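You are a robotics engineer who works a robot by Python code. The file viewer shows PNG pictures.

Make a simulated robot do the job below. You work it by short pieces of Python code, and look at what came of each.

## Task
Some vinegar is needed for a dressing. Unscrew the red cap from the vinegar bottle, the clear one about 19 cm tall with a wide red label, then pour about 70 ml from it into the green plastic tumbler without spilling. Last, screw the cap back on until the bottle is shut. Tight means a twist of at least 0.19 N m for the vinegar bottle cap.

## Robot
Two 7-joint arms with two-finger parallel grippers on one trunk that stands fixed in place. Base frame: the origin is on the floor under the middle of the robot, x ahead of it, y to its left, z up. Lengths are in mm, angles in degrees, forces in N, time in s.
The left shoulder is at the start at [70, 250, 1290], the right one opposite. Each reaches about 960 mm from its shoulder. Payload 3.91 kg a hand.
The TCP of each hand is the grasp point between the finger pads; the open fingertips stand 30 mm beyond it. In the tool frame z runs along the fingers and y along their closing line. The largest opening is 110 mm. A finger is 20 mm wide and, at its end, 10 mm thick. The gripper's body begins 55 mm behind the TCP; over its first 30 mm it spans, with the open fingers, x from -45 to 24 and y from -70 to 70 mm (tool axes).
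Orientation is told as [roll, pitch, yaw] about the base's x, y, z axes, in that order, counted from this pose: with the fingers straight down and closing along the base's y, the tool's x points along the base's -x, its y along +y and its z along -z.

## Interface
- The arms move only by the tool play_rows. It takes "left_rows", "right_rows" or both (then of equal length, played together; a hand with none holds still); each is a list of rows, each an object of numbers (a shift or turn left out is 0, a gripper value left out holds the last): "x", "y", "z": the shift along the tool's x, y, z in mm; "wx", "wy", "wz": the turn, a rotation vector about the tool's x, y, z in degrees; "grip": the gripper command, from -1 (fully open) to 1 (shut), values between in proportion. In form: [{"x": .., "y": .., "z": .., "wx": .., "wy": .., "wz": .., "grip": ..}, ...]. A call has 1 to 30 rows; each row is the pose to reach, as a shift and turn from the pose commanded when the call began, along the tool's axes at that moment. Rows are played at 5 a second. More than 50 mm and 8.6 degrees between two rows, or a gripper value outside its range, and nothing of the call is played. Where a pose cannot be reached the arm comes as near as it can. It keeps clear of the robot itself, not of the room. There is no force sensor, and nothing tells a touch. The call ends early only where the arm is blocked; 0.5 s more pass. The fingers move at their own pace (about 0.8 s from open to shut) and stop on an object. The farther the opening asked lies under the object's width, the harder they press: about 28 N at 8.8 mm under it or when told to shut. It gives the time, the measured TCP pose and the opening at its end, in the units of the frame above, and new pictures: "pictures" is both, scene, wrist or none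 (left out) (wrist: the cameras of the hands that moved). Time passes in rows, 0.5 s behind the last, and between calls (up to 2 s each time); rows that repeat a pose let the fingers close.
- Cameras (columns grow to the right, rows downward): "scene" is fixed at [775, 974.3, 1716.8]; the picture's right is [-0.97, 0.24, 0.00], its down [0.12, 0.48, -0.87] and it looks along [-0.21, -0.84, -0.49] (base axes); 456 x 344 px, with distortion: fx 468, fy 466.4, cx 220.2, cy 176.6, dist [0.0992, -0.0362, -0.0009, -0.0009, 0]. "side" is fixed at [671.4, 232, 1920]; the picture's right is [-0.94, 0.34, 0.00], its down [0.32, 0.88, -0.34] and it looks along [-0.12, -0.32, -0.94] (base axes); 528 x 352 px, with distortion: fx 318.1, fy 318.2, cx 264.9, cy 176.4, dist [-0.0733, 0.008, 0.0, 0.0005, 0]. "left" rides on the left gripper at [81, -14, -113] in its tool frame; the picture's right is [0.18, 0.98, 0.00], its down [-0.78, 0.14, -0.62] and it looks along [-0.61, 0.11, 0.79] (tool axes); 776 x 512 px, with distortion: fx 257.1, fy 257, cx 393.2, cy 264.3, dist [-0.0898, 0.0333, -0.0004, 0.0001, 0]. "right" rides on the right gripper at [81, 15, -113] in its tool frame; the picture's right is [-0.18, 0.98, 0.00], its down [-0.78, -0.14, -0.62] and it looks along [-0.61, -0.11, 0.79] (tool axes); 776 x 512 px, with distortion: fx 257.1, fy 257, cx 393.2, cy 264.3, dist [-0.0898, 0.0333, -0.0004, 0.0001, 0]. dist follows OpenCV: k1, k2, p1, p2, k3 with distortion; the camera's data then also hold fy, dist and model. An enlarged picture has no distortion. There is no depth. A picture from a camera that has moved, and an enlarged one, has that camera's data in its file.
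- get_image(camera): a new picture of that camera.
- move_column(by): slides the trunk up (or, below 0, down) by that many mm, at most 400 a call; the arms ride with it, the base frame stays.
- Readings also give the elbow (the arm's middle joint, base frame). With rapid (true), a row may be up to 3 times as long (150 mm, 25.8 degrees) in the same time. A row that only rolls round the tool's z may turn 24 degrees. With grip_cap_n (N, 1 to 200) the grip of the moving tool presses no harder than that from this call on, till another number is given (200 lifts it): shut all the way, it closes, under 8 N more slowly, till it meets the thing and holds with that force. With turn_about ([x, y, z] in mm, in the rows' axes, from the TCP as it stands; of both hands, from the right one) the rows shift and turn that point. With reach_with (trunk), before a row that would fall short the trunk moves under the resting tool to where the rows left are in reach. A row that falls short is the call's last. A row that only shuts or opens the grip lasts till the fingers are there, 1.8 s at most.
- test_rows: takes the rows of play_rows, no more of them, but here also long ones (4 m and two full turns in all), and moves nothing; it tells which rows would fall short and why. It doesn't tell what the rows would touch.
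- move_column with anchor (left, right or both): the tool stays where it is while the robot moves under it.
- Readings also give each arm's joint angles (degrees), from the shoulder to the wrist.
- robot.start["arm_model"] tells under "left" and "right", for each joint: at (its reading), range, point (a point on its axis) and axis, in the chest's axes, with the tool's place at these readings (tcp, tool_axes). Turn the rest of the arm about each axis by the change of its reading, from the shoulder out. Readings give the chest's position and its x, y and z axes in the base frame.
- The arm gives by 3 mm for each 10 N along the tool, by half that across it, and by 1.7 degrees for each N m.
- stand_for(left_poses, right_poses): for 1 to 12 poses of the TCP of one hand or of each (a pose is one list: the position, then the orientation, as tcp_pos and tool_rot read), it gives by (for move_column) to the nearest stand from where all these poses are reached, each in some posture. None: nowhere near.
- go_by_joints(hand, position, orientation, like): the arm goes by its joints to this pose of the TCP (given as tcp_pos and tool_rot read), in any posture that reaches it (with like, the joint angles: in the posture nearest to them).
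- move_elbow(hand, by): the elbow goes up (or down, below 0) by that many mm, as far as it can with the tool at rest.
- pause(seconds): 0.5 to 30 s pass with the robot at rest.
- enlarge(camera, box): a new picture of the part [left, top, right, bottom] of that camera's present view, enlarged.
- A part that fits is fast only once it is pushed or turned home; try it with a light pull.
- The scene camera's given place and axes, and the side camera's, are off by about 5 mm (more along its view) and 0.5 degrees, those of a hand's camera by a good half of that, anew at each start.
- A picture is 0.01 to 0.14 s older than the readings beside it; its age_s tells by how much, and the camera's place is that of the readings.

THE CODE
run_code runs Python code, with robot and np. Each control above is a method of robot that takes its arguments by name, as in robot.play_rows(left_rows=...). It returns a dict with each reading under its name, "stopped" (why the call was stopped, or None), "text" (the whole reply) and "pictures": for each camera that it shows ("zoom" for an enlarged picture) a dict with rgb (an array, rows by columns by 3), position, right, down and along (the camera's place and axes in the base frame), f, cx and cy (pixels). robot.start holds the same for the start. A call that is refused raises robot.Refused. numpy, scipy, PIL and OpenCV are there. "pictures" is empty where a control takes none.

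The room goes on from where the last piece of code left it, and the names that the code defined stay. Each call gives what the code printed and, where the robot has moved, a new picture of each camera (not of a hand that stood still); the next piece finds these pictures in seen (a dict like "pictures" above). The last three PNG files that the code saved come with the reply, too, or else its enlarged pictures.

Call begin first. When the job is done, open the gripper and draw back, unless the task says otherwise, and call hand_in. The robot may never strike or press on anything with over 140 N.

Request:
begin()

```text
The code runs in /workdir/runs/start0.
clock: 0.0
left_tcp_pos: [425.8, 265.5, 1287.9]
left_tool_rot: [0.0, 0.1, 0.1]
left_opening: 110.3
left_joint angles: [107.0, 59.6, -76.6, 123.9, 113.6, -107.7, 69.2]
left_elbow: [276.6, 585.9, 1357.2]
right_tcp_pos: [566.5, -113.6, 1281.6]
right_tool_rot: [0.0, 0.0, 0.0]
right_opening: 110.0
right_joint angles: [101.3, 30.8, -77.5, 96.8, -77.8, 106.7, -111.1]
right_elbow: [418.1, -438.0, 1363.4]
trunk travel left (down, up): [-725.0, 215.0]
chest position: [4.7, 2.0, 1289.4]
chest axes: [[1.0, 0.0, -0.0037], [0.0, 1.0, -0.0007], [0.0037, 0.0007, 1.0]]
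at 0 s; pictures: scene, right, left, side
```

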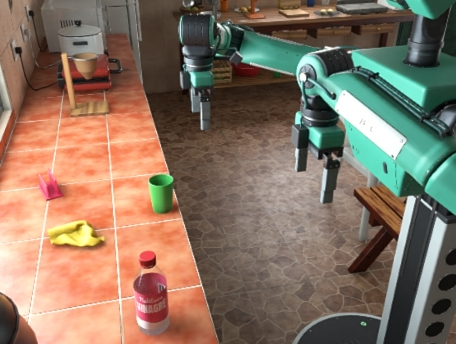

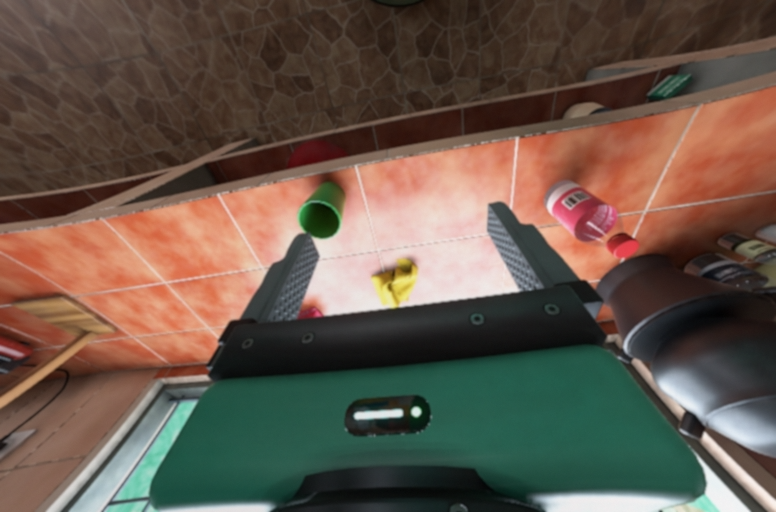

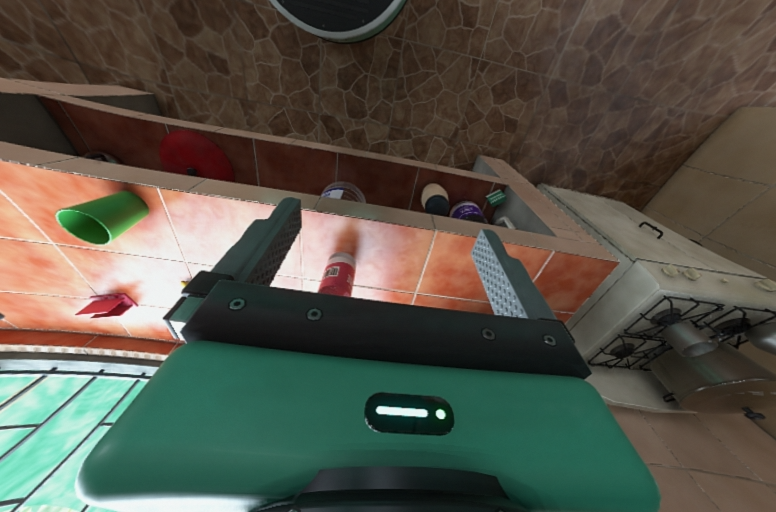

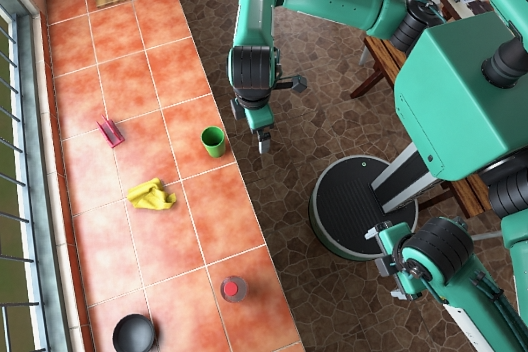

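```python
import json
s=robot.start
for k,v in s.items():
    if k=='pictures':
        for c,p in v.items():
            print(c,{kk:(vv if kk!='rgb' else vv.shape) for kk,vv in p.items()})
    else: print(k,v)
from PIL import Image
a=robot.enlarge(camera='scene',box=[110,240,200,344]); 
print(a['text']); print({kk:(vv if kk!='rgb' else vv.shape) for kk,vv in a['pictures']['zoom'].items()})
b=robot.enlarge(camera='scene',box=[125,160,200,225])
c=robot.enlarge(camera='right',box=[520,150,680,290])
```

```text
stopped None
text clock: 0.0
left_tcp_pos: [425.8, 265.5, 1287.9]
left_tool_rot: [0.0, 0.1, 0.1]
left_opening: 110.3
left_joint angles: [107.0, 59.6, -76.6, 123.9, 113.6, -107.7, 69.2]
left_elbow: [276.6, 585.9, 1357.2]
right_tcp_pos: [566.5, -113.6, 1281.6]
right_tool_rot: [0.0, 0.0, 0.0]
right_opening: 110.0
right_joint angles: [101.3, 30.8, -77.5, 96.8, -77.8, 106.7, -111.1]
right_elbow: [418.1, -438.0, 1363.4]
trunk travel left (down, up): [-725.0, 215.0]
chest position: [4.7, 2.0, 1289.4]
chest axes: [[1.0, 0.0, -0.0037], [0.0, 1.0, -0.0007], [0.0037, 0.0007, 1.0]]
clock 0.0
left_tcp_pos [425.8, 265.5, 1287.9]
left_tool_rot [0.0, 0.1, 0.1]
left_opening 110.3
left_joint angles [107.0, 59.6, -76.6, 123.9, 113.6, -107.7, 69.2]
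left_elbow [276.6, 585.9, 1357.2]
right_tcp_pos [566.5, -113.6, 1281.6]
right_tool_rot [0.0, 0.0, 0.0]
right_opening 110.0
right_joint angles [101.3, 30.8, -77.5, 96.8, -77.8, 106.7, -111.1]
right_elbow [418.1, -438.0, 1363.4]
trunk travel left (down, up) [-725.0, 215.0]
chest position [4.7, 2.0, 1289.4]
chest axes [[1.0, 0.0, -0.0037], [0.0, 1.0, -0.0007], [0.0037, 0.0007, 1.0]]
scene {'position': array([ 775. ,  974.3, 1716.8]), 'right': array([-0.9718,  0.236 ,  0.    ]), 'down': array([ 0.1167,  0.4806, -0.8691]), 'along': array([-0.2051, -0.8446, -0.4946]), 'f': 468.0, 'cx': 220.2, 'cy': 176.6, 'fy': 466.4, 'dist': array([ 0.0992, -0.0362, -0.0009, -0.0009,  0.    ]), 'model': 'radial', 'age_s': 0.1, 'rgb': (344, 456, 3)}
right {'position': array([ 485.5, -100. , 1395.7]), 'right': array([ 0.1794,  0.9837, -0.002 ]), 'down': array([ 0.7757, -0.1402,  0.6153]), 'along': array([ 0.605 , -0.1119, -0.7882]), 'f': 257.1, 'cx': 393.2, 'cy': 264.3, 'fy': 257.0, 'dist': array([-0.0898,  0.0333, -0.0004,  0.0001,  0.    ]), 'model': 'radial', 'age_s': 0.092, 'rgb': (512, 776, 3)}
left {'position': array([ 344.9,  250.3, 1400.2]), 'right': array([-1.791e-01,  9.838e-01, -2.000e-04]), 'down': array([0.7765, 0.1415, 0.6141]), 'along': array([ 0.6042,  0.1098, -0.7893]), 'f': 257.1, 'cx': 393.2, 'cy': 264.3, 'fy': 257.0, 'dist': array([-0.0898,  0.0333, -0.0004,  0.0001,  0.    ]), 'model': 'radial', 'age_s': 0.077, 'rgb': (512, 776, 3)}
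side {'position': array([ 671.4,  232. , 1920. ]), 'right': array([-0.9396,  0.3422,  0.    ]), 'down': array([ 0.3216,  0.8832, -0.3415]), 'along': array([-0.1168, -0.3209, -0.9399]), 'f': 318.1, 'cx': 264.9, 'cy': 176.4, 'fy': 318.2, 'dist': array([-0.0733,  0.008 ,  0.    ,  0.0005,  0.    ]), 'model': 'radial', 'age_s': 0.072, 'rgb': (352, 528, 3)}
arm_model {'left': {'at': [106.99, 59.56, -76.56, 123.9, 113.62, -107.72, 69.19], 'range': [[-66.0, 170.0], [-23.0, 147.0], [-147.0, 147.0], [2.0, 144.0], [-164.0, 164.0], [-115.0, 115.0], [-172.0, 172.0]], 'point': [[65.2, 173.6, 0.7], [65.2, 249.2, 0.7], [123.2, 352.6, 18.8], [273.4, 584.1, 70.3], [329.6, 487.5, 114.3], [414.6, 263.6, 191.3], [415.0, 263.6, 136.3]], 'axis': [[0.0, -1.0, -0.0007], [-0.2958, -0.0006, 0.9553], [-0.484, -0.8621, -0.1504], [0.4791, -0.1172, -0.8699], [-0.3379, 0.89, -0.306], [-0.9342, -0.3567, -0.0058], [-0.0061, -0.0005, 1.0]], 'slides': [False, False, False, False, False, False, False], 'tcp': [415.8, 263.7, 1.3], 'tool_axes': [[-1.0, -0.0014, -0.0061], [-0.0014, 1.0, 0.0005], [0.0061, 0.0005, -1.0]]}, 'right': {'at': [101.35, 30.83, -77.53, 96.85, -77.81, 106.67, -111.11], 'range': [[-66.0, 170.0], [-23.0, 147.0], [-147.0, 147.0], [2.0, 144.0], [-164.0, 164.0], [-115.0, 115.0], [-172.0, 172.0]], 'point': [[65.2, -175.2, 0.5], [65.2, -250.8, 0.4], [166.1, -312.4, 21.0], [410.6, -439.1, 75.4], [469.0, -341.5, 113.8], [555.4, -116.7, 186.7], [555.8, -116.7, 131.7]], 'axis': [[0.0, -1.0, -0.0007], [0.2004, 0.0006, -0.9797], [0.8413, -0.5126, 0.1718], [-0.3041, -0.1861, 0.9343], [0.3434, 0.8934, 0.2897], [-0.9328, 0.3604, -0.0058], [0.0065, 0.0007, -1.0]], 'slides': [False, False, False, False, False, False, False], 'tcp': [556.7, -116.6, -3.3], 'tool_axes': [[-1.0, 0.0003, -0.0065], [0.0003, 1.0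, 0.0007], [0.0065, 0.0007, -1.0]]}}
3.37 times; it has an f, cx and cy of its own
{'position': array([ 775. ,  974.3, 1716.8]), 'right': array([-0.9718,  0.236 ,  0.    ]), 'down': array([ 0.1167,  0.4806, -0.8691]), 'along': array([-0.2051, -0.8446, -0.4946]), 'f': 1576.9, 'cx': 445.8, 'cy': -212.9, 'age_s': 0.1, 'rgb': (347, 456, 3)}
at 0 s; pictures: 002_zoom.png, 003_zoom.png, 004_zoom.png
```

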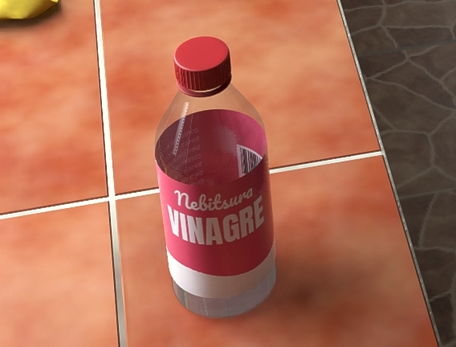

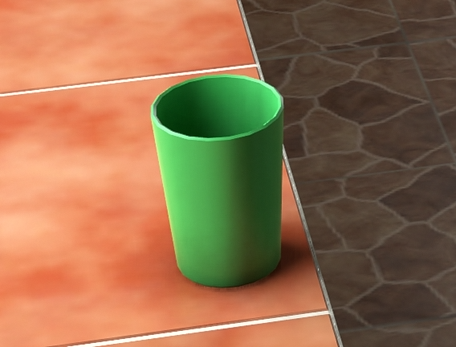

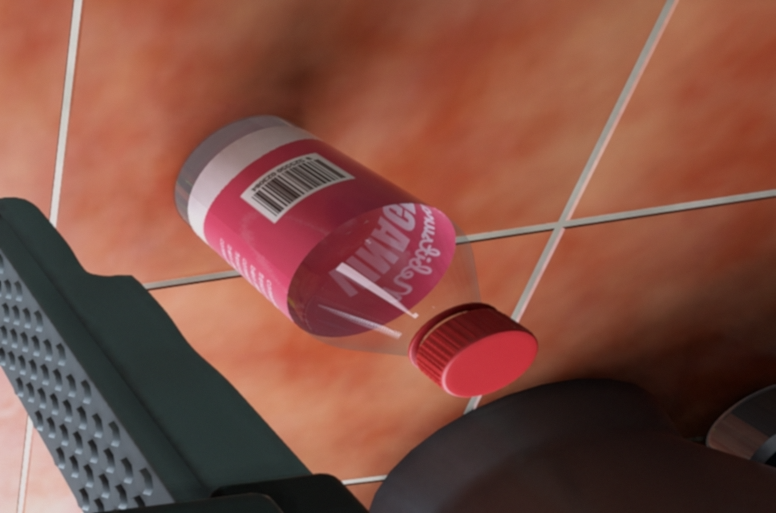

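```python
import cv2
from scipy.spatial.transform import Rotation as Rot
from scipy.optimize import least_squares
from PIL import Image, ImageDraw
np.set_printoptions(precision=2,suppress=True,linewidth=160)
R0=np.diag([-1.,1,-1])
def rpy2R(r): return Rot.from_euler('xyz',r,degrees=True).as_matrix()@R0
def R2rpy(R): return Rot.from_matrix(R@R0).as_euler('xyz',degrees=True)
def Kd(p):
    K=np.array([[p['f'],0,p['cx']],[0,p.get('fy',p['f']),p['cy']],[0,0,1.]])
    d=np.array(p.get('dist',np.zeros(5)),float)
    return K,d
def CR(p): return np.stack([p['right'],p['down'],p['along']],1)
def ray(p,uv):
    K,d=Kd(p)
    n=cv2.undistortPointsIter(np.array([[uv]],float),K,d,None,None,(cv2.TERM_CRITERIA_COUNT|cv2.TERM_CRITERIA_EPS,50,1e-9))[0,0]
    v=CR(p)@np.array([n[0],n[1],1.]); return np.array(p['position'],float),v/np.linalg.norm(v)
def proj(p,X):
    K,d=Kd(p); X=np.atleast_2d(np.array(X,float))
    c=(X-p['position'])@CR(p)
    uv,_=cv2.projectPoints(c.reshape(-1,1,3),np.zeros(3),np.zeros(3),K,d)
    return uv[:,0,:]
def tri(*obs):
    A=np.zeros((3,3));b=np.zeros(3);rs=[]
    for p,uv in obs:
        o,v=ray(p,uv);M=np.eye(3)-np.outer(v,v);A+=M;b+=M@o;rs.append((o,M))
    X=np.linalg.solve(A,b)
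    return X,[round(float(np.linalg.norm(M@(X-o))),1) for o,M in rs]
def onz(p,uv,z):
    o,v=ray(p,uv); return o+v*(z-o[2])/v[2]
def zoom(cam,box):
    return robot.enlarge(camera=cam,box=[int(x) for x in box])['pictures']['zoom']
def save(p,name): Image.fromarray(p['rgb'] if isinstance(p,dict) else p).save(name)
Zs_b=a['pictures']['zoom'];Zs_t=b['pictures']['zoom'];Zr_b=c['pictures']['zoom']
Zd_b=zoom('side',[205,265,265,315]);Zd_t=zoom('side',[185,115,245,165]);Zr_t=zoom('right',[280,170,370,250])
```

```text
at 0 s; pictures: 005_zoom.png, 006_zoom.png, 007_zoom.png
```

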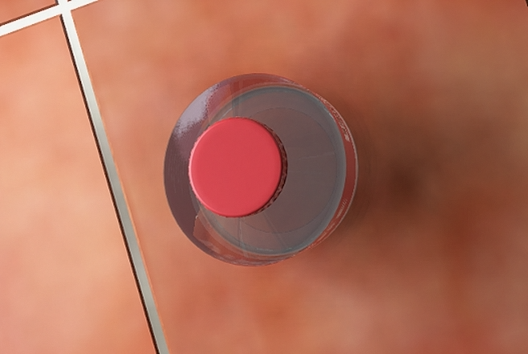

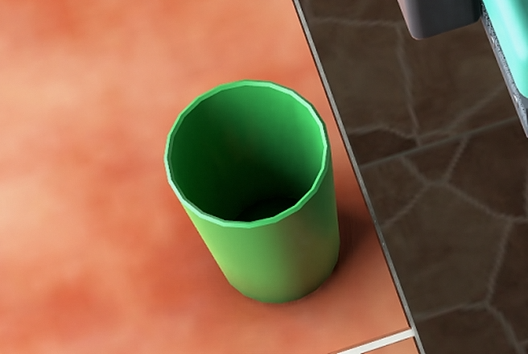

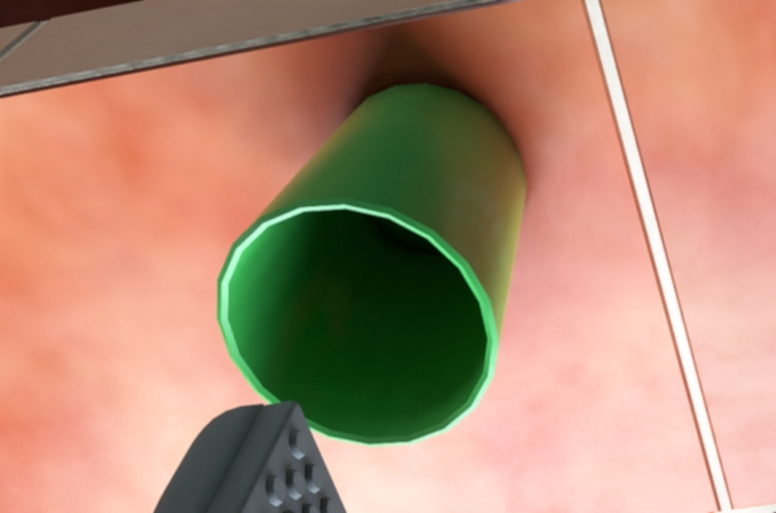

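```python
cap=tri((Zs_b,(201,54)),(Zr_b,(491,363)),(Zd_b,(235,167)));print('cap',cap)
print(tri((Zs_b,(201,54)),(Zd_b,(235,167))), tri((Zs_b,(201,54)),(Zr_b,(491,363))),tri((Zr_b,(491,363)),(Zd_b,(235,167))))
rim=tri((Zs_t,(217,106)),(Zd_t,(248,154)),(Zr_t,(358,323)));print('rim',rim)
# tile crossing near bottle
t1=tri((Zs_b,(111,198)),(Zr_b,(561,224)),(Zd_b,(64,6)));print('tile',t1)
print(tri((Zs_b,(111,198)),(Zd_b,(64,6))))
print(tri((Zs_t,(329,312)),(Zd_t,(411,333))))
for p,l,r,X in [(Zs_b,174,229,cap[0]),(Zd_b,189,282,cap[0]),(Zs_t,151,284,rim[0]),(Zd_t,165,331,rim[0])]:
    d=(X-p['position'])@p['along']; print((r-l)*d/p['f'])
```

```text
cap (array([ 745.61,  200.62, 1098.66]), [4.4, 1.3, 3.9])
(array([ 745.42,  199.07, 1095.64]), [3.9, 3.9]) (array([ 743.89,  201.92, 1098.88]), [2.5, 2.5]) (array([ 747.39,  199.85, 1100.16]), [1.8, 1.8])
rim (array([ 665.34, -262.12, 1007.9 ]), [5.0, 4.4, 1.1])
tile (array([ 772.72,  196.91, 1040.66]), [50.6, 78.1, 82.8])
(array([815.31,  99.02, 897.71]), [4.4, 4.4])
(array([ 616.19, -200.99,  897.56]), [5.5, 5.5])
33.66512302079967
33.097593516915445
75.7261742026513
75.67132623908681
at 0 s; pictures: none, as the robot has not moved
```

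```python
AM=robot.start['arm_model']
def fk(hand,q,chest=np.array([4.7,2.0,1289.4]),full=False):
    m=AM[hand];R=np.eye(3);t=np.zeros(3);pts=[]
    for i in range(7):
        ax=np.array(m['axis'][i]);ax=ax/np.linalg.norm(ax);p=np.array(m['point'][i])
        pts.append(R@p+t)
        Ri=Rot.from_rotvec(ax*np.radians(q[i]-m['at'][i])).as_matrix()
        t=t+R@(p-Ri@p);R=R@Ri
    C=np.array(robot.start['chest axes']).T
    P=C@(R@np.array(m['tcp'])+t)+chest;Rt=C@R@np.array(m['tool_axes']).T
    if full: return P,Rt,[C@x+chest for x in pts]
    return P,Rt
print(fk('left',AM['left']['at']),fk('right',AM['right']['at']))
def ik(hand,P,R,q0,cz=1289.4,w=0.02):
    rg=np.array(AM[hand]['range']);q0=np.clip(np.array(q0,float),rg[:,0]+1,rg[:,1]-1)
    def f(q):
        p,r=fk(hand,q,np.array([4.7,2,cz]))
        return np.r_[p-P,np.degrees(Rot.from_matrix(r@R.T).as_rotvec())*4,w*(q-q0)]
    s=least_squares(f,q0,bounds=(rg[:,0],rg[:,1]))
    return s.x,np.linalg.norm(s.fun[:6])
def Rside(yaw,roll=0,down=0):
    # fingers horizontal toward yaw, camera (tool x) on top; roll about tool z; down = pitch below horizontal
    y=np.radians(yaw);d=np.radians(down)
    z=np.array([np.cos(y)*np.cos(d),np.sin(y)*np.cos(d),-np.sin(d)]);x=np.array([np.cos(y)*np.sin(d),np.sin(y)*np.sin(d),np.cos(d)])
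    R=np.stack([x,np.cross(z,x),z],1)
    return R@Rot.from_euler('z',roll,degrees=True).as_matrix()
rng=np.random.default_rng(0)
for cz in (1289,1190):
  for yaw in (25,45):
    print('cz',cz,'yaw',yaw,R2rpy(Rside(yaw)))
    rg=np.array(AM['right']['range']);out=[]
    for k in range(12):
        q,e=ik('right',np.array([745,200,980.]),Rside(yaw),rng.uniform(rg[:,0],rg[:,1]) if k else AM['right']['at'],cz)
        if e<1: print('  ',q.round(0),fk('right',q,np.array([4.7,2,cz]),True)[2][3].round(0))
```

```text
(array([ 420.5 ,  265.7 , 1288.98]), array([[-1., -0.,  0.],
       [-0.,  1., -0.],
       [-0., -0., -1.]])) (array([ 561.39, -114.6 , 1284.12]), array([[-1.,  0.,  0.],
       [ 0.,  1.,  0.],
       [-0., -0., -1.]]))
solution.py:74: UserWarning: Gimbal lock detected. Setting third angle to zero since it is not possible to uniquely determine all angles.
cz 1289 yaw 25 [155.  90.   0.]
   [ 34. -16. -40.  57. -70. -17. -99.] [ 296. -127.  982.]
   [  85.  -19. -147.   57.   -8.  -58.  -30.] [ 441. -106. 1243.]
   [  33.  -18.  -37.   57.  -72.  -15. -101.] [ 288. -117.  980.]
   [  29.  -23.  -26.   57.  -75.   -9. -111.] [264. -85. 980.]
   [  29.  -23.  -26.   57.  -75.   -9. -111.] [264. -85. 980.]
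   [ 29. -23. -26.  57. 106.   9.  68.] [264. -85. 980.]
   [ 62.  -5. -97.  57. -41. -45. -64.] [ 420. -195. 1103.]
cz 1289 yaw 45 [135.  90.   0.]
   [ 46.  -3. -61.  56. -90.  -6. -52.] [ 363. -207. 1020.]
   [ 31. -23. -14.  56.  72. -21.  96.] [274. -88. 984.]
   [  41.   -7.  -50.   56.  -22.    1. -131.] [ 341. -187. 1001.]
   [  85.  -14. -147.   56.  -39.  -48.  -11.] [ 453. -144. 1242.]
   [ 49.  -2. -67.  56. -85.  -9. -51.] [ 375. -216. 1032.]
   [  41.   -7.  -50.   56.  -15.    1. -138.] [ 341. -187. 1001.]
cz 1190 yaw 25 [155.  90.   0.]
   [  45.   -8.  -56.   69.  -39.  -33. -112.] [ 359. -177.  922.]
   [ 45.  -8. -55.  69. 141.  32.  67.] [ 356. -175.  920.]
cz 1190 yaw 45 [135.  90.   0.]
   [ 59.   3. -74.  68. -32. -16. -92.] [ 415. -249.  988.]
   [ 33. -23. -17.  68.  43. -26. 130.] [284. -87. 893.]
   [ 39. -12. -35.  68.  36. -17. 158.] [ 325. -155.  896.]
   [ 57.   2. -71.  68. 151.  15.  81.] [ 409. -245.  978.]
   [  41.   -9.  -41.   68. -150.   15.   -9.] [ 339. -174.  903.]
   [  45.   -5.  -49.   68.   15.  -13. -165.] [ 360. -200.  919.]
   [  33.  -23.  -17.   68. -137.   26.  -50.] [284. -87. 893.]
   [  82.    2. -111.   68.  -43.  -32.  -42.] [ 465. -242. 1126.]
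   [  76.    3. -103.   68.  137.   28.  129.] [ 458. -253. 1092.]
   [ 33. -23. -17.  68.  43. -26. 130.] [284. -87. 893.]
at 0 s; pictures: none, as the robot has not moved
```

```python
import warnings; warnings.filterwarnings('ignore')
last=dict(robot.start)
def meas(h,r=None):
    r=r or last
    return np.array(r[h+'_tcp_pos'],float),rpy2R(r[h+'_tool_rot'])
cmd={h:meas(h) for h in('left','right')}
def upd(r):
    global last
    for k,v in r.items():
        last[k]=v
    if r.get('stopped'): print('STOPPED:',r['stopped'])
    return r
def show(hs=('left','right')):
    for h in hs:
        P,R=meas(h);e=np.degrees(Rot.from_matrix(R@cmd[h][1].T).as_rotvec())
        print(h,'t',last['clock'],'P',P,'dP',P-cmd[h][0],'dR',e,'open',last[h+'_opening'],'q',last[h+'_joint angles'],'elbow',last[h+'_elbow'])
def row(h,P,R,grip=None):
    P0,Rc=cmd[h];d=Rc.T@(np.array(P)-P0);w=np.degrees(Rot.from_matrix(Rc.T@R).as_rotvec())
    r=dict(x=d[0],y=d[1],z=d[2],wx=w[0],wy=w[1],wz=w[2]);r={k:float(v) for k,v in r.items()}
    if grip is not None:r['grip']=float(grip)
    return r
def path(h,P,R=None,step=25,astep=6,n=None,ease=True,start=None):
    P0,Rc=start or cmd[h];P=np.array(P,float);R=Rc if R is None else R
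    w=Rot.from_matrix(Rc.T@R).as_rotvec()
    if n is None:
        n=max(np.linalg.norm(P-P0)/step,np.degrees(np.linalg.norm(w))/astep)
        n=int(np.ceil(n*(1.3 if ease else 1)));n=max(n,2)
    s=np.arange(1,n+1)/n
    if ease: s=0.4*s+0.6*(3*s**2-2*s**3)
    return [(P0+(P-P0)*t,Rc@Rot.from_rotvec(w*t).as_matrix()) for t in s]
def play(L=None,Rr=None,gl=None,gr=None,**kw):
    n=len(L or Rr);r=None
    for i in range(0,n,30):
        a={}
        if L:a['left_rows']=[row('left',*p,gl) for p in L[i:i+30]]
        if Rr:a['right_rows']=[row('right',*p,gr) for p in Rr[i:i+30]]
        r=upd(robot.play_rows(**a,**kw))
        if r.get('stopped'):
            print(r['text'])
            for h,X in(('left',L),('right',Rr)):
                if X:cmd[h]=meas(h)
            return r
        if L:cmd['left']=L[i:i+30][-1]
        if Rr:cmd['right']=Rr[i:i+30][-1]
    return r
def move(h,P,R=None,grip=None,step=25,astep=6,n=None,**kw):
    p=path(h,P,R,step,astep,n)
    return play(L=p,gl=grip,**kw) if h=='left' else play(Rr=p,gr=grip,**kw)
def test(h,poses):
    idx=np.unique(np.linspace(0,len(poses)-1,min(30,len(poses))).round().astype(int))
    print(robot.test_rows(**{h+'_rows':[row(h,*poses[i]) for i in idx]})['text'])
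def grip(h,g,n=1,**kw):
    return upd(robot.play_rows(**{h+'_rows':[{'grip':float(g)}]*n},**kw))
def goj(h,P,R,like=None):
    kw={} if like is None else {'like':[float(x) for x in like]}
    r=upd(robot.go_by_joints(hand=h,position=[float(x) for x in P],orientation=[float(x) for x in R2rpy(R)],**kw))
    cmd[h]=(np.array(P,float),R) if not r.get('stopped') else meas(h)
    return r
def img(c): return robot.get_image(camera=c)['pictures'][c]
Pv=np.array([530,-15,1130.])
q,e=ik('right',Pv,Rside(45),[70,10,-95,90,-45,-35,-45]);print(q,e,fk('right',q,full=True)[2][3])
r=goj('right',Pv,Rside(45),q);print(r['text']);show()
```

```text
[  81.04   42.29 -109.22  127.7   -36.44  -46.5   -68.57] 0.00851302904137496 [ 373.68 -503.98 1235.2 ]
clock: 4.7
left_tcp_pos: [425.9, 265.4, 1288.0]
left_tool_rot: [-0.1, 0.1, 0.1]
left_opening: 110.3
left_joint angles: [107.2, 59.4, -76.4, 123.5, 113.9, -108.0, 69.1]
left_elbow: [279.8, 582.7, 1357.0]
right_tcp_pos: [530.4, -14.1, 1130.3]
right_tool_rot: [-122.4, 89.8, 102.6]
right_opening: 110.0
right_joint angles: [79.1, 42.9, -106.5, 128.5, -35.2, -45.8, -71.1]
right_elbow: [372.0, -508.0, 1222.0]
trunk travel left (down, up): [-725.0, 215.0]
chest position: [4.0, 2.7, 1286.1]
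chest axes: [[1.0, 0.0, -0.0033], [0.0, 1.0, -0.0005], [0.0033, 0.0005, 1.0]]
left t 4.7 P [ 425.9  265.4 1288. ] dP [ 0.1 -0.1  0.1] dR [-0.1 -0.   0. ] open 110.3 q [107.2, 59.4, -76.4, 123.5, 113.9, -108.0, 69.1] elbow [279.8, 582.7, 1357.0]
right t 4.7 P [ 530.4  -14.1 1130.3] dP [0.4 0.9 0.3] dR [0.2  0.04 0.  ] open 110.0 q [79.1, 42.9, -106.5, 128.5, -35.2, -45.8, -71.1] elbow [372.0, -508.0, 1222.0]
at 5 s; pictures: scene, right, side
```

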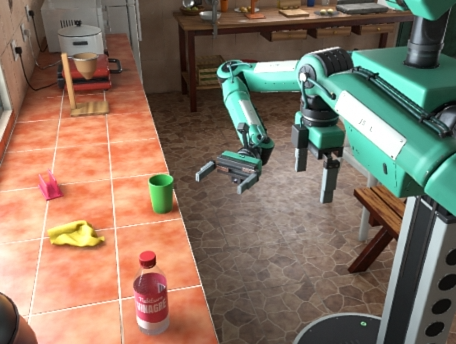

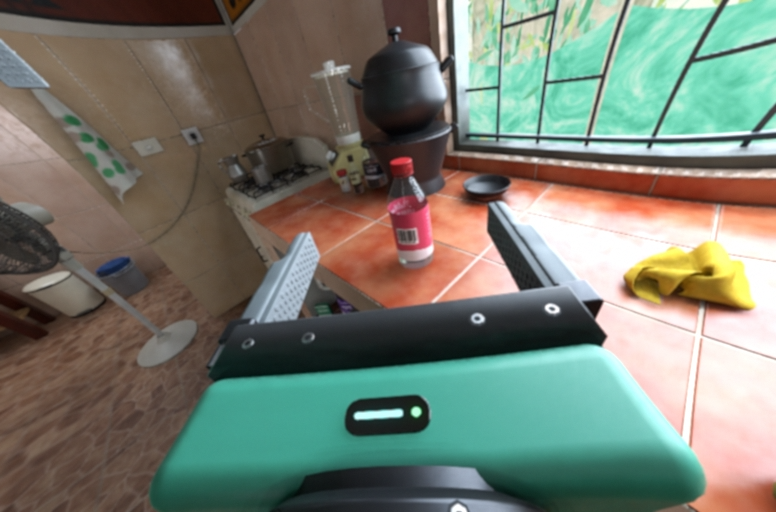

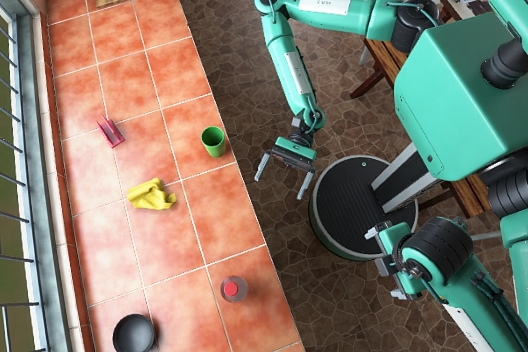

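```python
V1=zoom('right',[340,145,480,280])
d45=np.array([np.sqrt(.5),np.sqrt(.5),0])
B=np.array([745.5,200.5,0])
move('right',B-d45*130+[0,0,1090],Rside(45));show(['right'])
V2f=img('right')
uv=proj(V2f,[[745.5,200.5,900],[745.5,200.5,1100]]);print(uv)
V2=zoom('right',[290,100,520,310])
```

```text
right t 7.9 P [ 652.3  109.3 1090.9] dP [-1.28  0.72  0.9 ] dR [0.1  0.01 0.2 ] open 110.0 q [76.4, 21.0, -102.9, 98.3, -36.2, -38.6, -64.5] elbow [440.9, -375.1, 1195.5]
[[418.81 309.34]
 [392.76 165.59]]
at 8 s; pictures: scene, right, side, 010_zoom.png, 013_zoom.png
```

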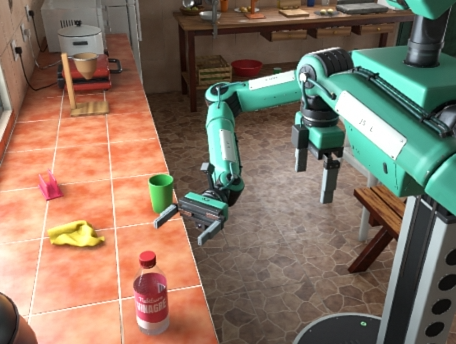

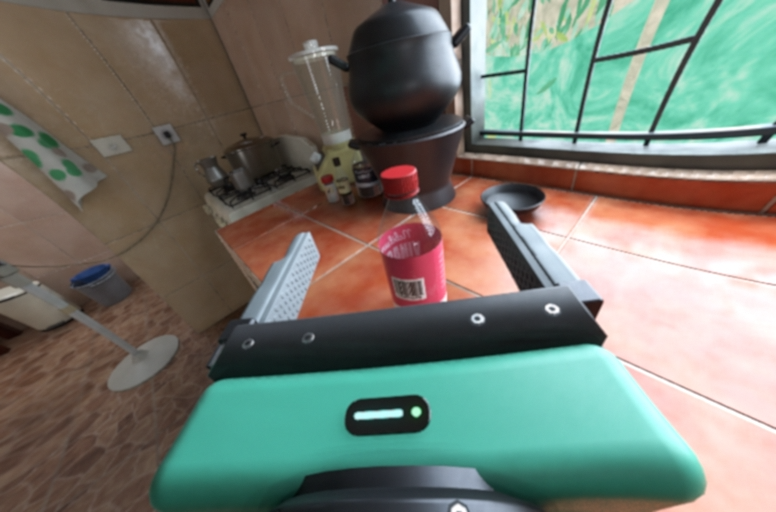

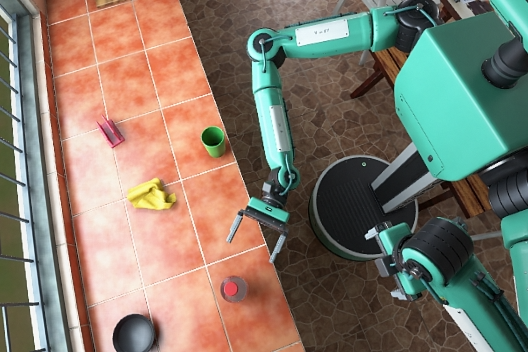

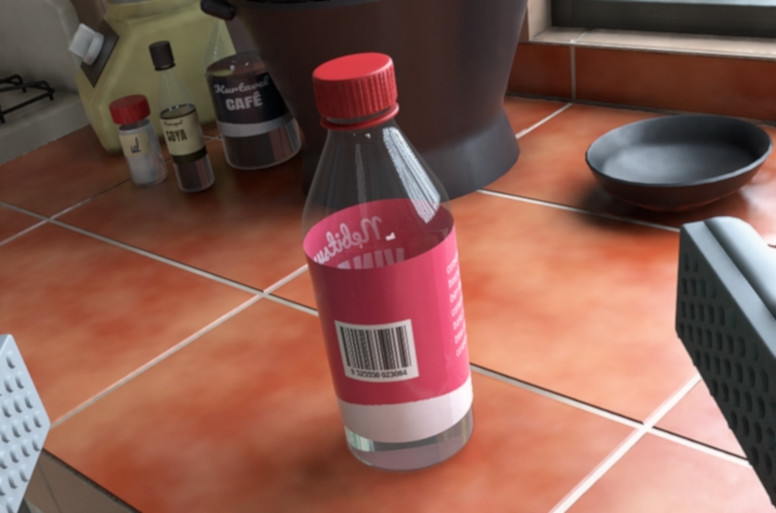

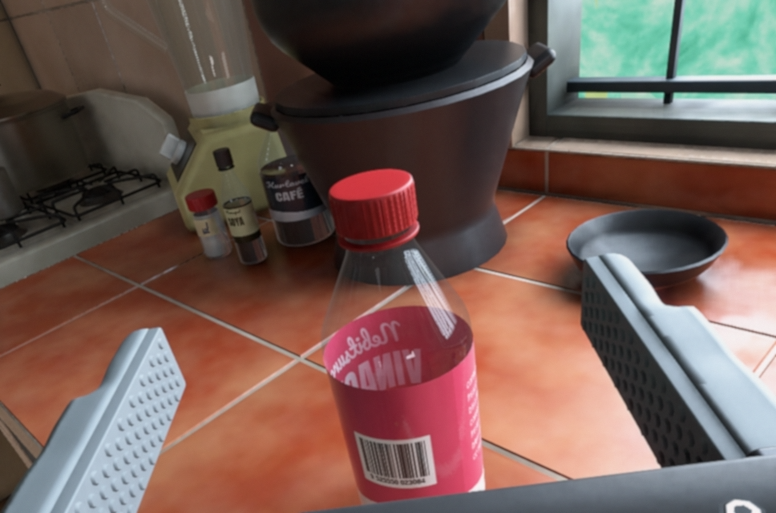

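```python
print(tri((V1,(353,68)),(V2,(371,184)),(Zr_b,(491,363))))
print(tri((V1,(353,68)),(V2,(371,184)),(Zr_b,(491,363)),(Zd_b,(235,167)),(Zs_b,(201,54))))
def Rdown(yaw,pitch=0): return rpy2R([0,pitch,yaw])
move('right',B-d45*170+[0,0,1010],Rside(45));show(['right'])
V3f=img('right')
uv=proj(V3f,[[745.5,200.5,900],[745.5,200.5,1100]]);print(uv)
V3=zoom('right',[uv[:,0].mean()-110,uv[1,1]-15,uv[:,0].mean()+110,uv[0,1]+25])
move('left',[690,215,1200],Rdown(0));show(['left'])
L1f=img('left')
uv=proj(L1f,[[745.5,200.5,900],[745.5,200.5,1100]]);print(uv)
L1=zoom('left',[uv[:,0].mean()-70,uv[:,1].min()-30,uv[:,0].mean()+70,uv[:,1].max()+30])
```

```text
(array([ 757.31,  208.86, 1089.45]), [2.1, 1.5, 3.4])
(array([ 746.83,  198.61, 1095.45]), [3.0, 2.8, 4.8, 2.4, 5.3])
right t 9.7 P [ 624.9   80.7 1009.9] dP [-0.39  0.41 -0.1 ] dR [0.1  0.02 0.2 ] open 110.0 q [67.2, 24.0, -104.0, 97.6, -50.0, -39.7, -59.0] elbow [412.3, -394.0, 1142.3]
[[409.31 246.57]
 [377.12  65.74]]
left t 13.8 P [ 686.3  213.3 1200.6] dP [-3.7 -1.7  0.6] dR [-0.1  0.1  0.1] open 110.3 q [96.2, 34.2, -84.5, 79.0, 93.3, -99.7, 45.4] elbow [411.9, 457.0, 1331.0]
[[378.84 175.01]
 [369.9  242.42]]
at 14 s; pictures: scene, right, left, side, 017_zoom.png, 020_zoom.png
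```

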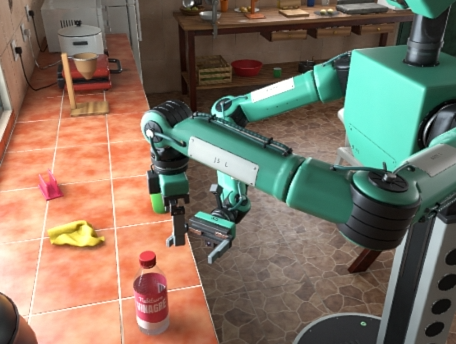

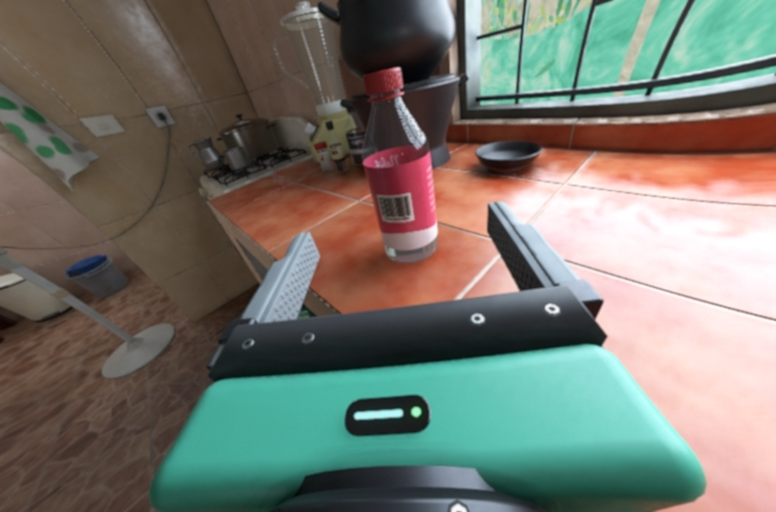

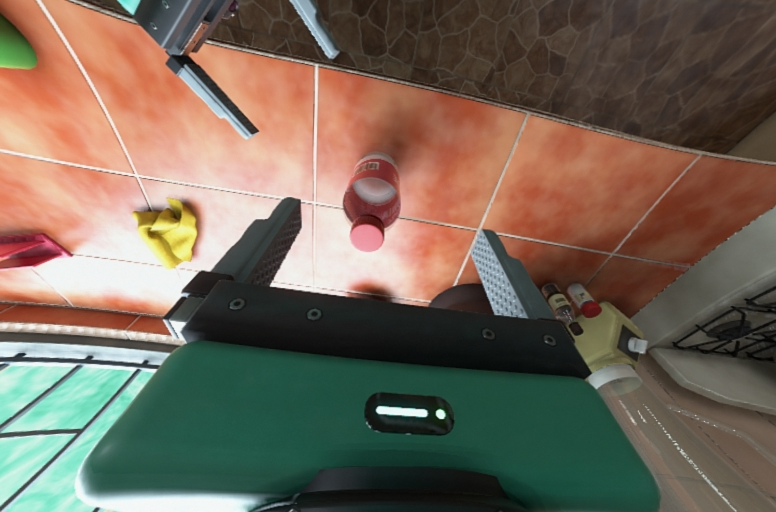

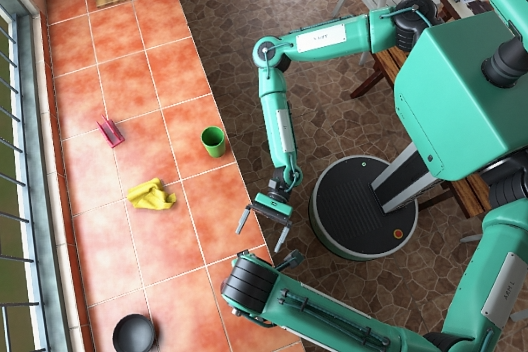

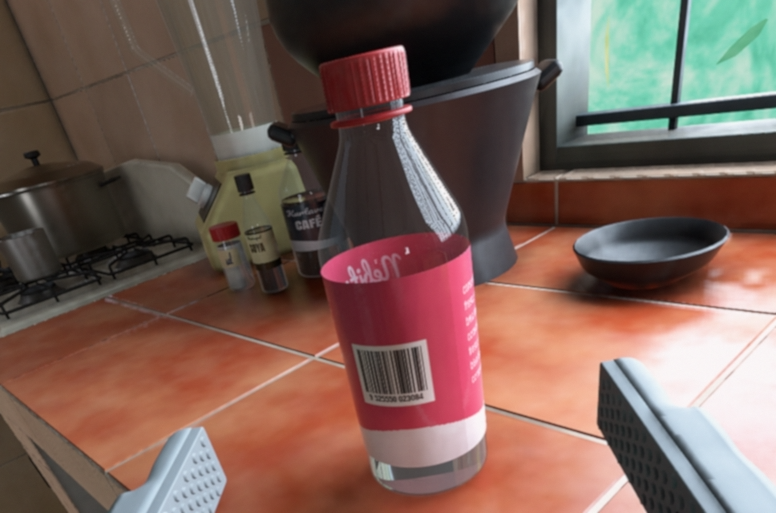

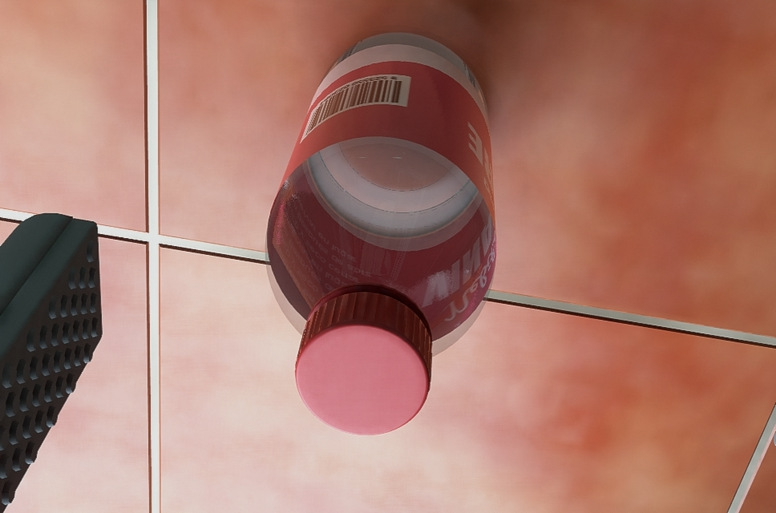

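```python
upd(robot.pause(seconds=1));show()
L1=zoom('left',[320,140,430,265]);L1i=zoom('left',[335,160,415,225])
V3=zoom('right',[285,50,505,272])
```

```text
left t 14.8 P [ 686.7  213.3 1200.4] dP [-3.3 -1.7  0.4] dR [-0.1  0.1  0.1] open 110.3 q [96.2, 34.1, -84.5, 78.9, 93.3, -99.7, 45.3] elbow [411.9, 457.0, 1331.0]
right t 14.8 P [ 624.5   80.7 1010. ] dP [-0.79  0.41  0.  ] dR [0.2  0.03 0.2 ] open 110.0 q [67.1, 23.9, -104.0, 97.7, -50.1, -39.8, -59.1] elbow [412.3, -394.0, 1142.3]
at 15 s; pictures: scene, side, 023_zoom.png, 024_zoom.png, 025_zoom.png
```

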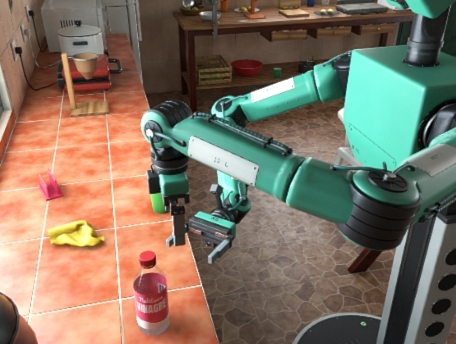

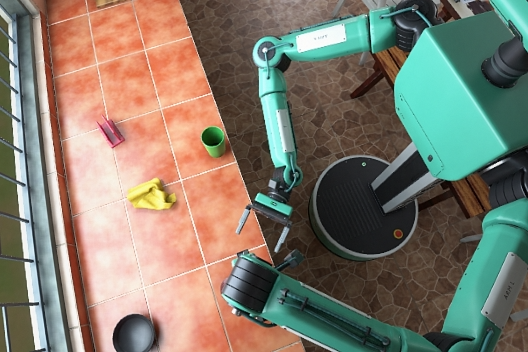

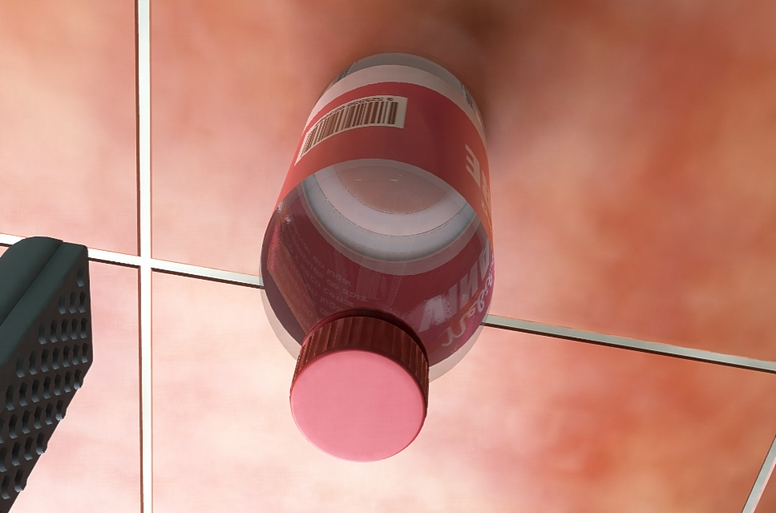

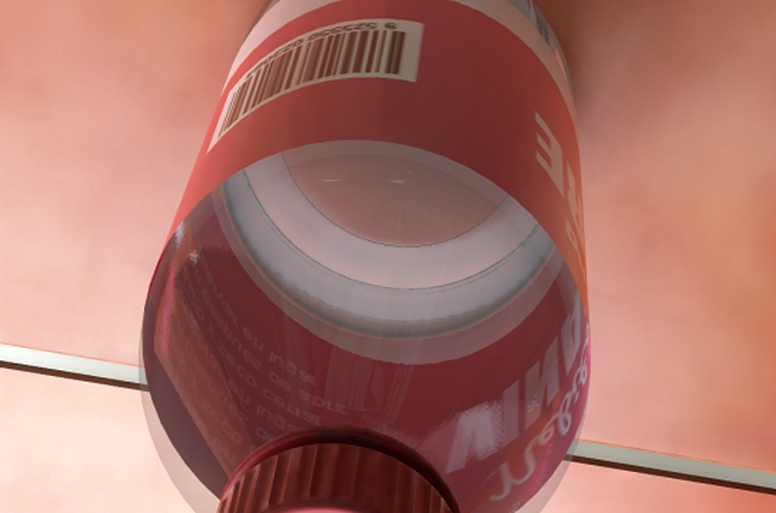

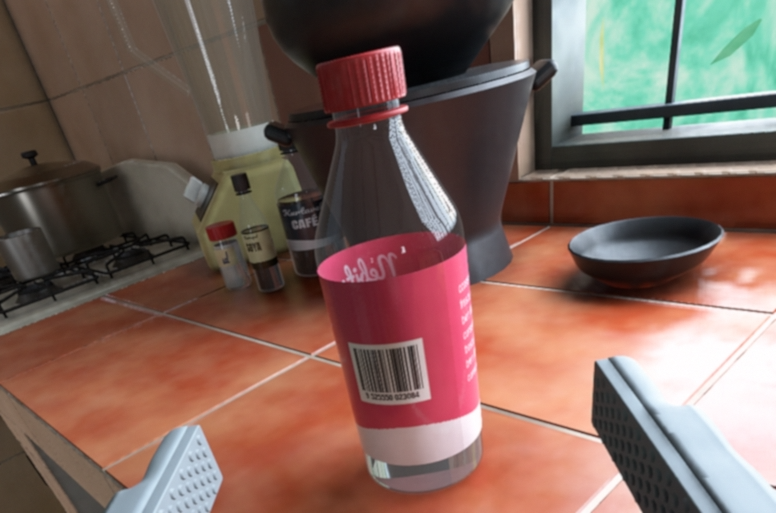

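```python
X,e=tri((L1,(358,405)),(V2,(371,184)),(V1,(353,68)),(Zr_b,(491,363)));print(X,e)
X,e=tri((L1,(358,405)),(V2,(371,184)));print(X,e)
def plane_view(p,O,u,v,ur,vr,s=4,grid=10):
    us=np.arange(ur[0],ur[1],1/s);vs=np.arange(vr[1],vr[0],-1/s)
    U,V=np.meshgrid(us,vs);X=np.array(O)+U[...,None]*np.array(u)+V[...,None]*np.array(v)
    uv=proj(p,X.reshape(-1,3)).reshape(U.shape+(2,)).astype(np.float32)
    im=cv2.remap(np.ascontiguousarray(p['rgb']),uv[...,0],uv[...,1],cv2.INTER_CUBIC)
    if grid:
        for g in range(int(np.ceil(vr[0]/grid))*grid,int(vr[1]),grid):
            y=int((vr[1]-g)*s);cv2.line(im,(0,y),(12,y),(0,255,255),1);cv2.putText(im,str(g),(14,y+4),0,0.4,(0,255,255),1)
        for g in range(int(np.ceil(ur[0]/grid))*grid,int(ur[1]),grid):
            x=int((g-ur[0])*s);cv2.line(im,(x,0),(x,10),(0,255,255),1);cv2.putText(im,str(g),(x-8,22),0,0.35,(0,255,255),1)
    return im
def sideview(p,C,ur=(-60,60),vr=(880,1110),s=4):
    d=np.array([C[0],C[1],0])-p['position']*[1,1,0];d/=np.linalg.norm(d);u=np.array([d[1],-d[0],0])
    return plane_view(p,[C[0],C[1],0],u,[0,0,1],ur,vr,s)
print(V3['position'],L1['position'])
save(np.hstack([sideview(V3,(746,200)),sideview(V1,(746,200))]),'rect.png')
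```

```text
[ 746.87  197.84 1095.28] [2.4, 2.2, 2.4, 5.5]
[ 746.42  196.44 1093.53] [1.1, 1.1]
[ 553.9  -10.8 1092.5] [ 605.9  198.1 1313. ]
at 15 s; pictures: rect.png
```

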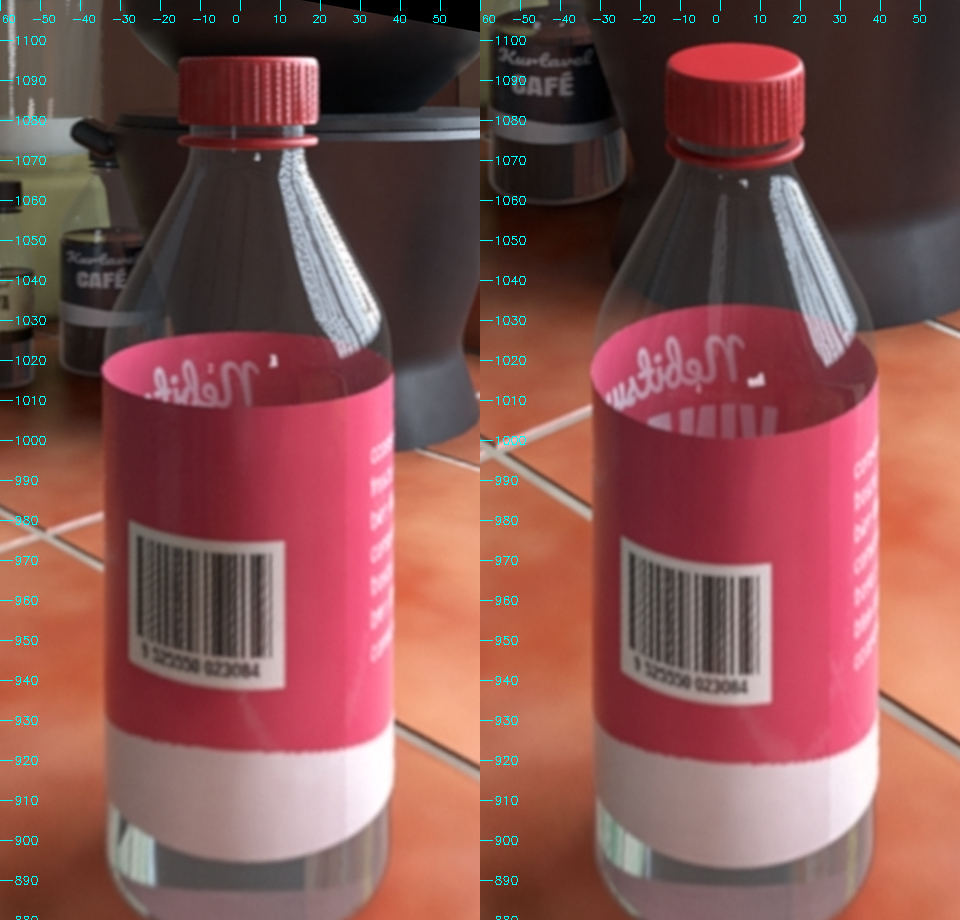

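```python
def oncyl(p,uv,C,r,far=True):
    o,v=ray(p,uv);a=v[:2]@v[:2];d=o[:2]-np.array(C[:2]);b=2*d@v[:2];c=d@d-r*r
    D=b*b-4*a*c
    if D<0:return None
    t=(-b+(1 if far else -1)*np.sqrt(D))/(2*a);return o+v*t
def fitcirc(p,pts,z=None,r=None):
    def f(x):
        zz=z if z is not None else x[2]; rr=r if r is not None else x[2]
        return [np.linalg.norm(onz(p,uv,zz)[:2]-x[:2])-rr for uv in pts]
    P=np.array([onz(p,uv,z if z is not None else 1000) for uv in pts]).mean(0)
    s=least_squares(f,[P[0],P[1],30 if z is not None else 1000]);return s.x,np.abs(s.fun).max()
print('label top',fitcirc(L1i,[(350,140),(250,163),(175,230),(141,340),(170,450),(460,163),(550,240),(590,330),(560,465)],z=1018))
print('cap top',fitcirc(L1,[(290,402),(358,461),(427,408),(360,350)],z=1096))
C=fitcirc(L1i,[(350,140),(250,163),(175,230),(141,340),(170,450),(460,163),(550,240),(590,330),(560,465)],z=1018)[0]
for uv in [(405,362),(405,337),(405,322),(405,288),(405,246)]:
    print(uv,oncyl(L1i,uv,C,C[2]),oncyl(L1i,uv,C,C[2]-1.5))
for uv in [(380,82),(385,66),(385,53)]: print(uv,oncyl(L1,uv,C,C[2],False))
im=L1i['rgb'].astype(float);im=np.clip((im-40)*1.7,0,255).astype(np.uint8)
save(cv2.resize(im[100:420,160:620],None,fx=2,fy=2,interpolation=cv2.INTER_CUBIC),'in.png')
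```

```text
label top (array([745.67, 197.  ,  36.17]), np.float64(0.2893857280742722))
cap top (array([744.46, 197.22,  16.56]), np.float64(0.3897615685968425))
(405, 362) [781.08 204.38 938.86] [779.55 204.33 942.12]
(405, 337) [781.19 203.8  926.77] [779.67 203.75 930.12]
(405, 322) [781.26 203.44 919.25] [779.74 203.39 922.66]
(405, 288) [781.4  202.57 901.4 ] [779.89 202.54 904.95]
(405, 246) [781.57 201.42 877.7 ] [780.06 201.39 881.44]
(380, 82) [710.56 188.28 940.49]
(385, 66) [710.43 188.81 920.2 ]
(385, 53) [710.69 187.76 901.94]
at 15 s; pictures: in.png
```

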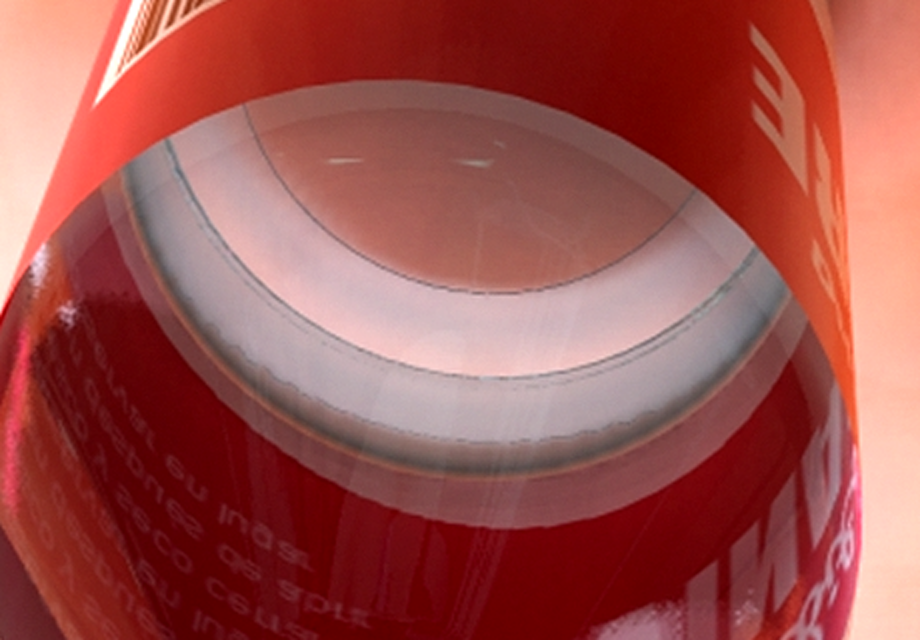

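```python
B=np.array([746.0,197.0,0])
def settle(h,P,R,it=2,tol=0.4):
    for i in range(it):
        Pm,Rm=meas(h);dP=np.array(P)-Pm;dR=R@Rm.T
        if np.linalg.norm(dP)<tol and np.degrees(Rot.from_matrix(dR).magnitude())<0.2:break
        move(h,cmd[h][0]+dP,dR@cmd[h][1],n=2)
move('right',B-d45*110+[0,0,985],Rside(45))
move('right',B+[0,0,985],Rside(45),step=15)
show(['right'])
settle('right',B+[0,0,985],Rside(45));show(['right'])
L2=zoom('left',[290,100,470,270])
```

```text
right t 18.6 P [747.3 195.8 984.2] dP [ 1.3 -1.2 -0.8] dR [0.19 0.06 0.2 ] open 110.0 q [65.2, 1.1, -98.6, 58.6, -65.5, -26.5, -39.0] elbow [431.9, -237.5, 1120.3]
right t 19.9 P [745.7 197.1 984.7] dP [-0.1 -0.1 -0.7] dR [-0.17  0.33  0.3 ] open 110.0 q [65.2, 1.1, -98.5, 59.0, -64.7, -26.4, -40.0] elbow [435.0, -239.3, 1117.2]
at 20 s; pictures: scene, right, side, 031_zoom.png
```

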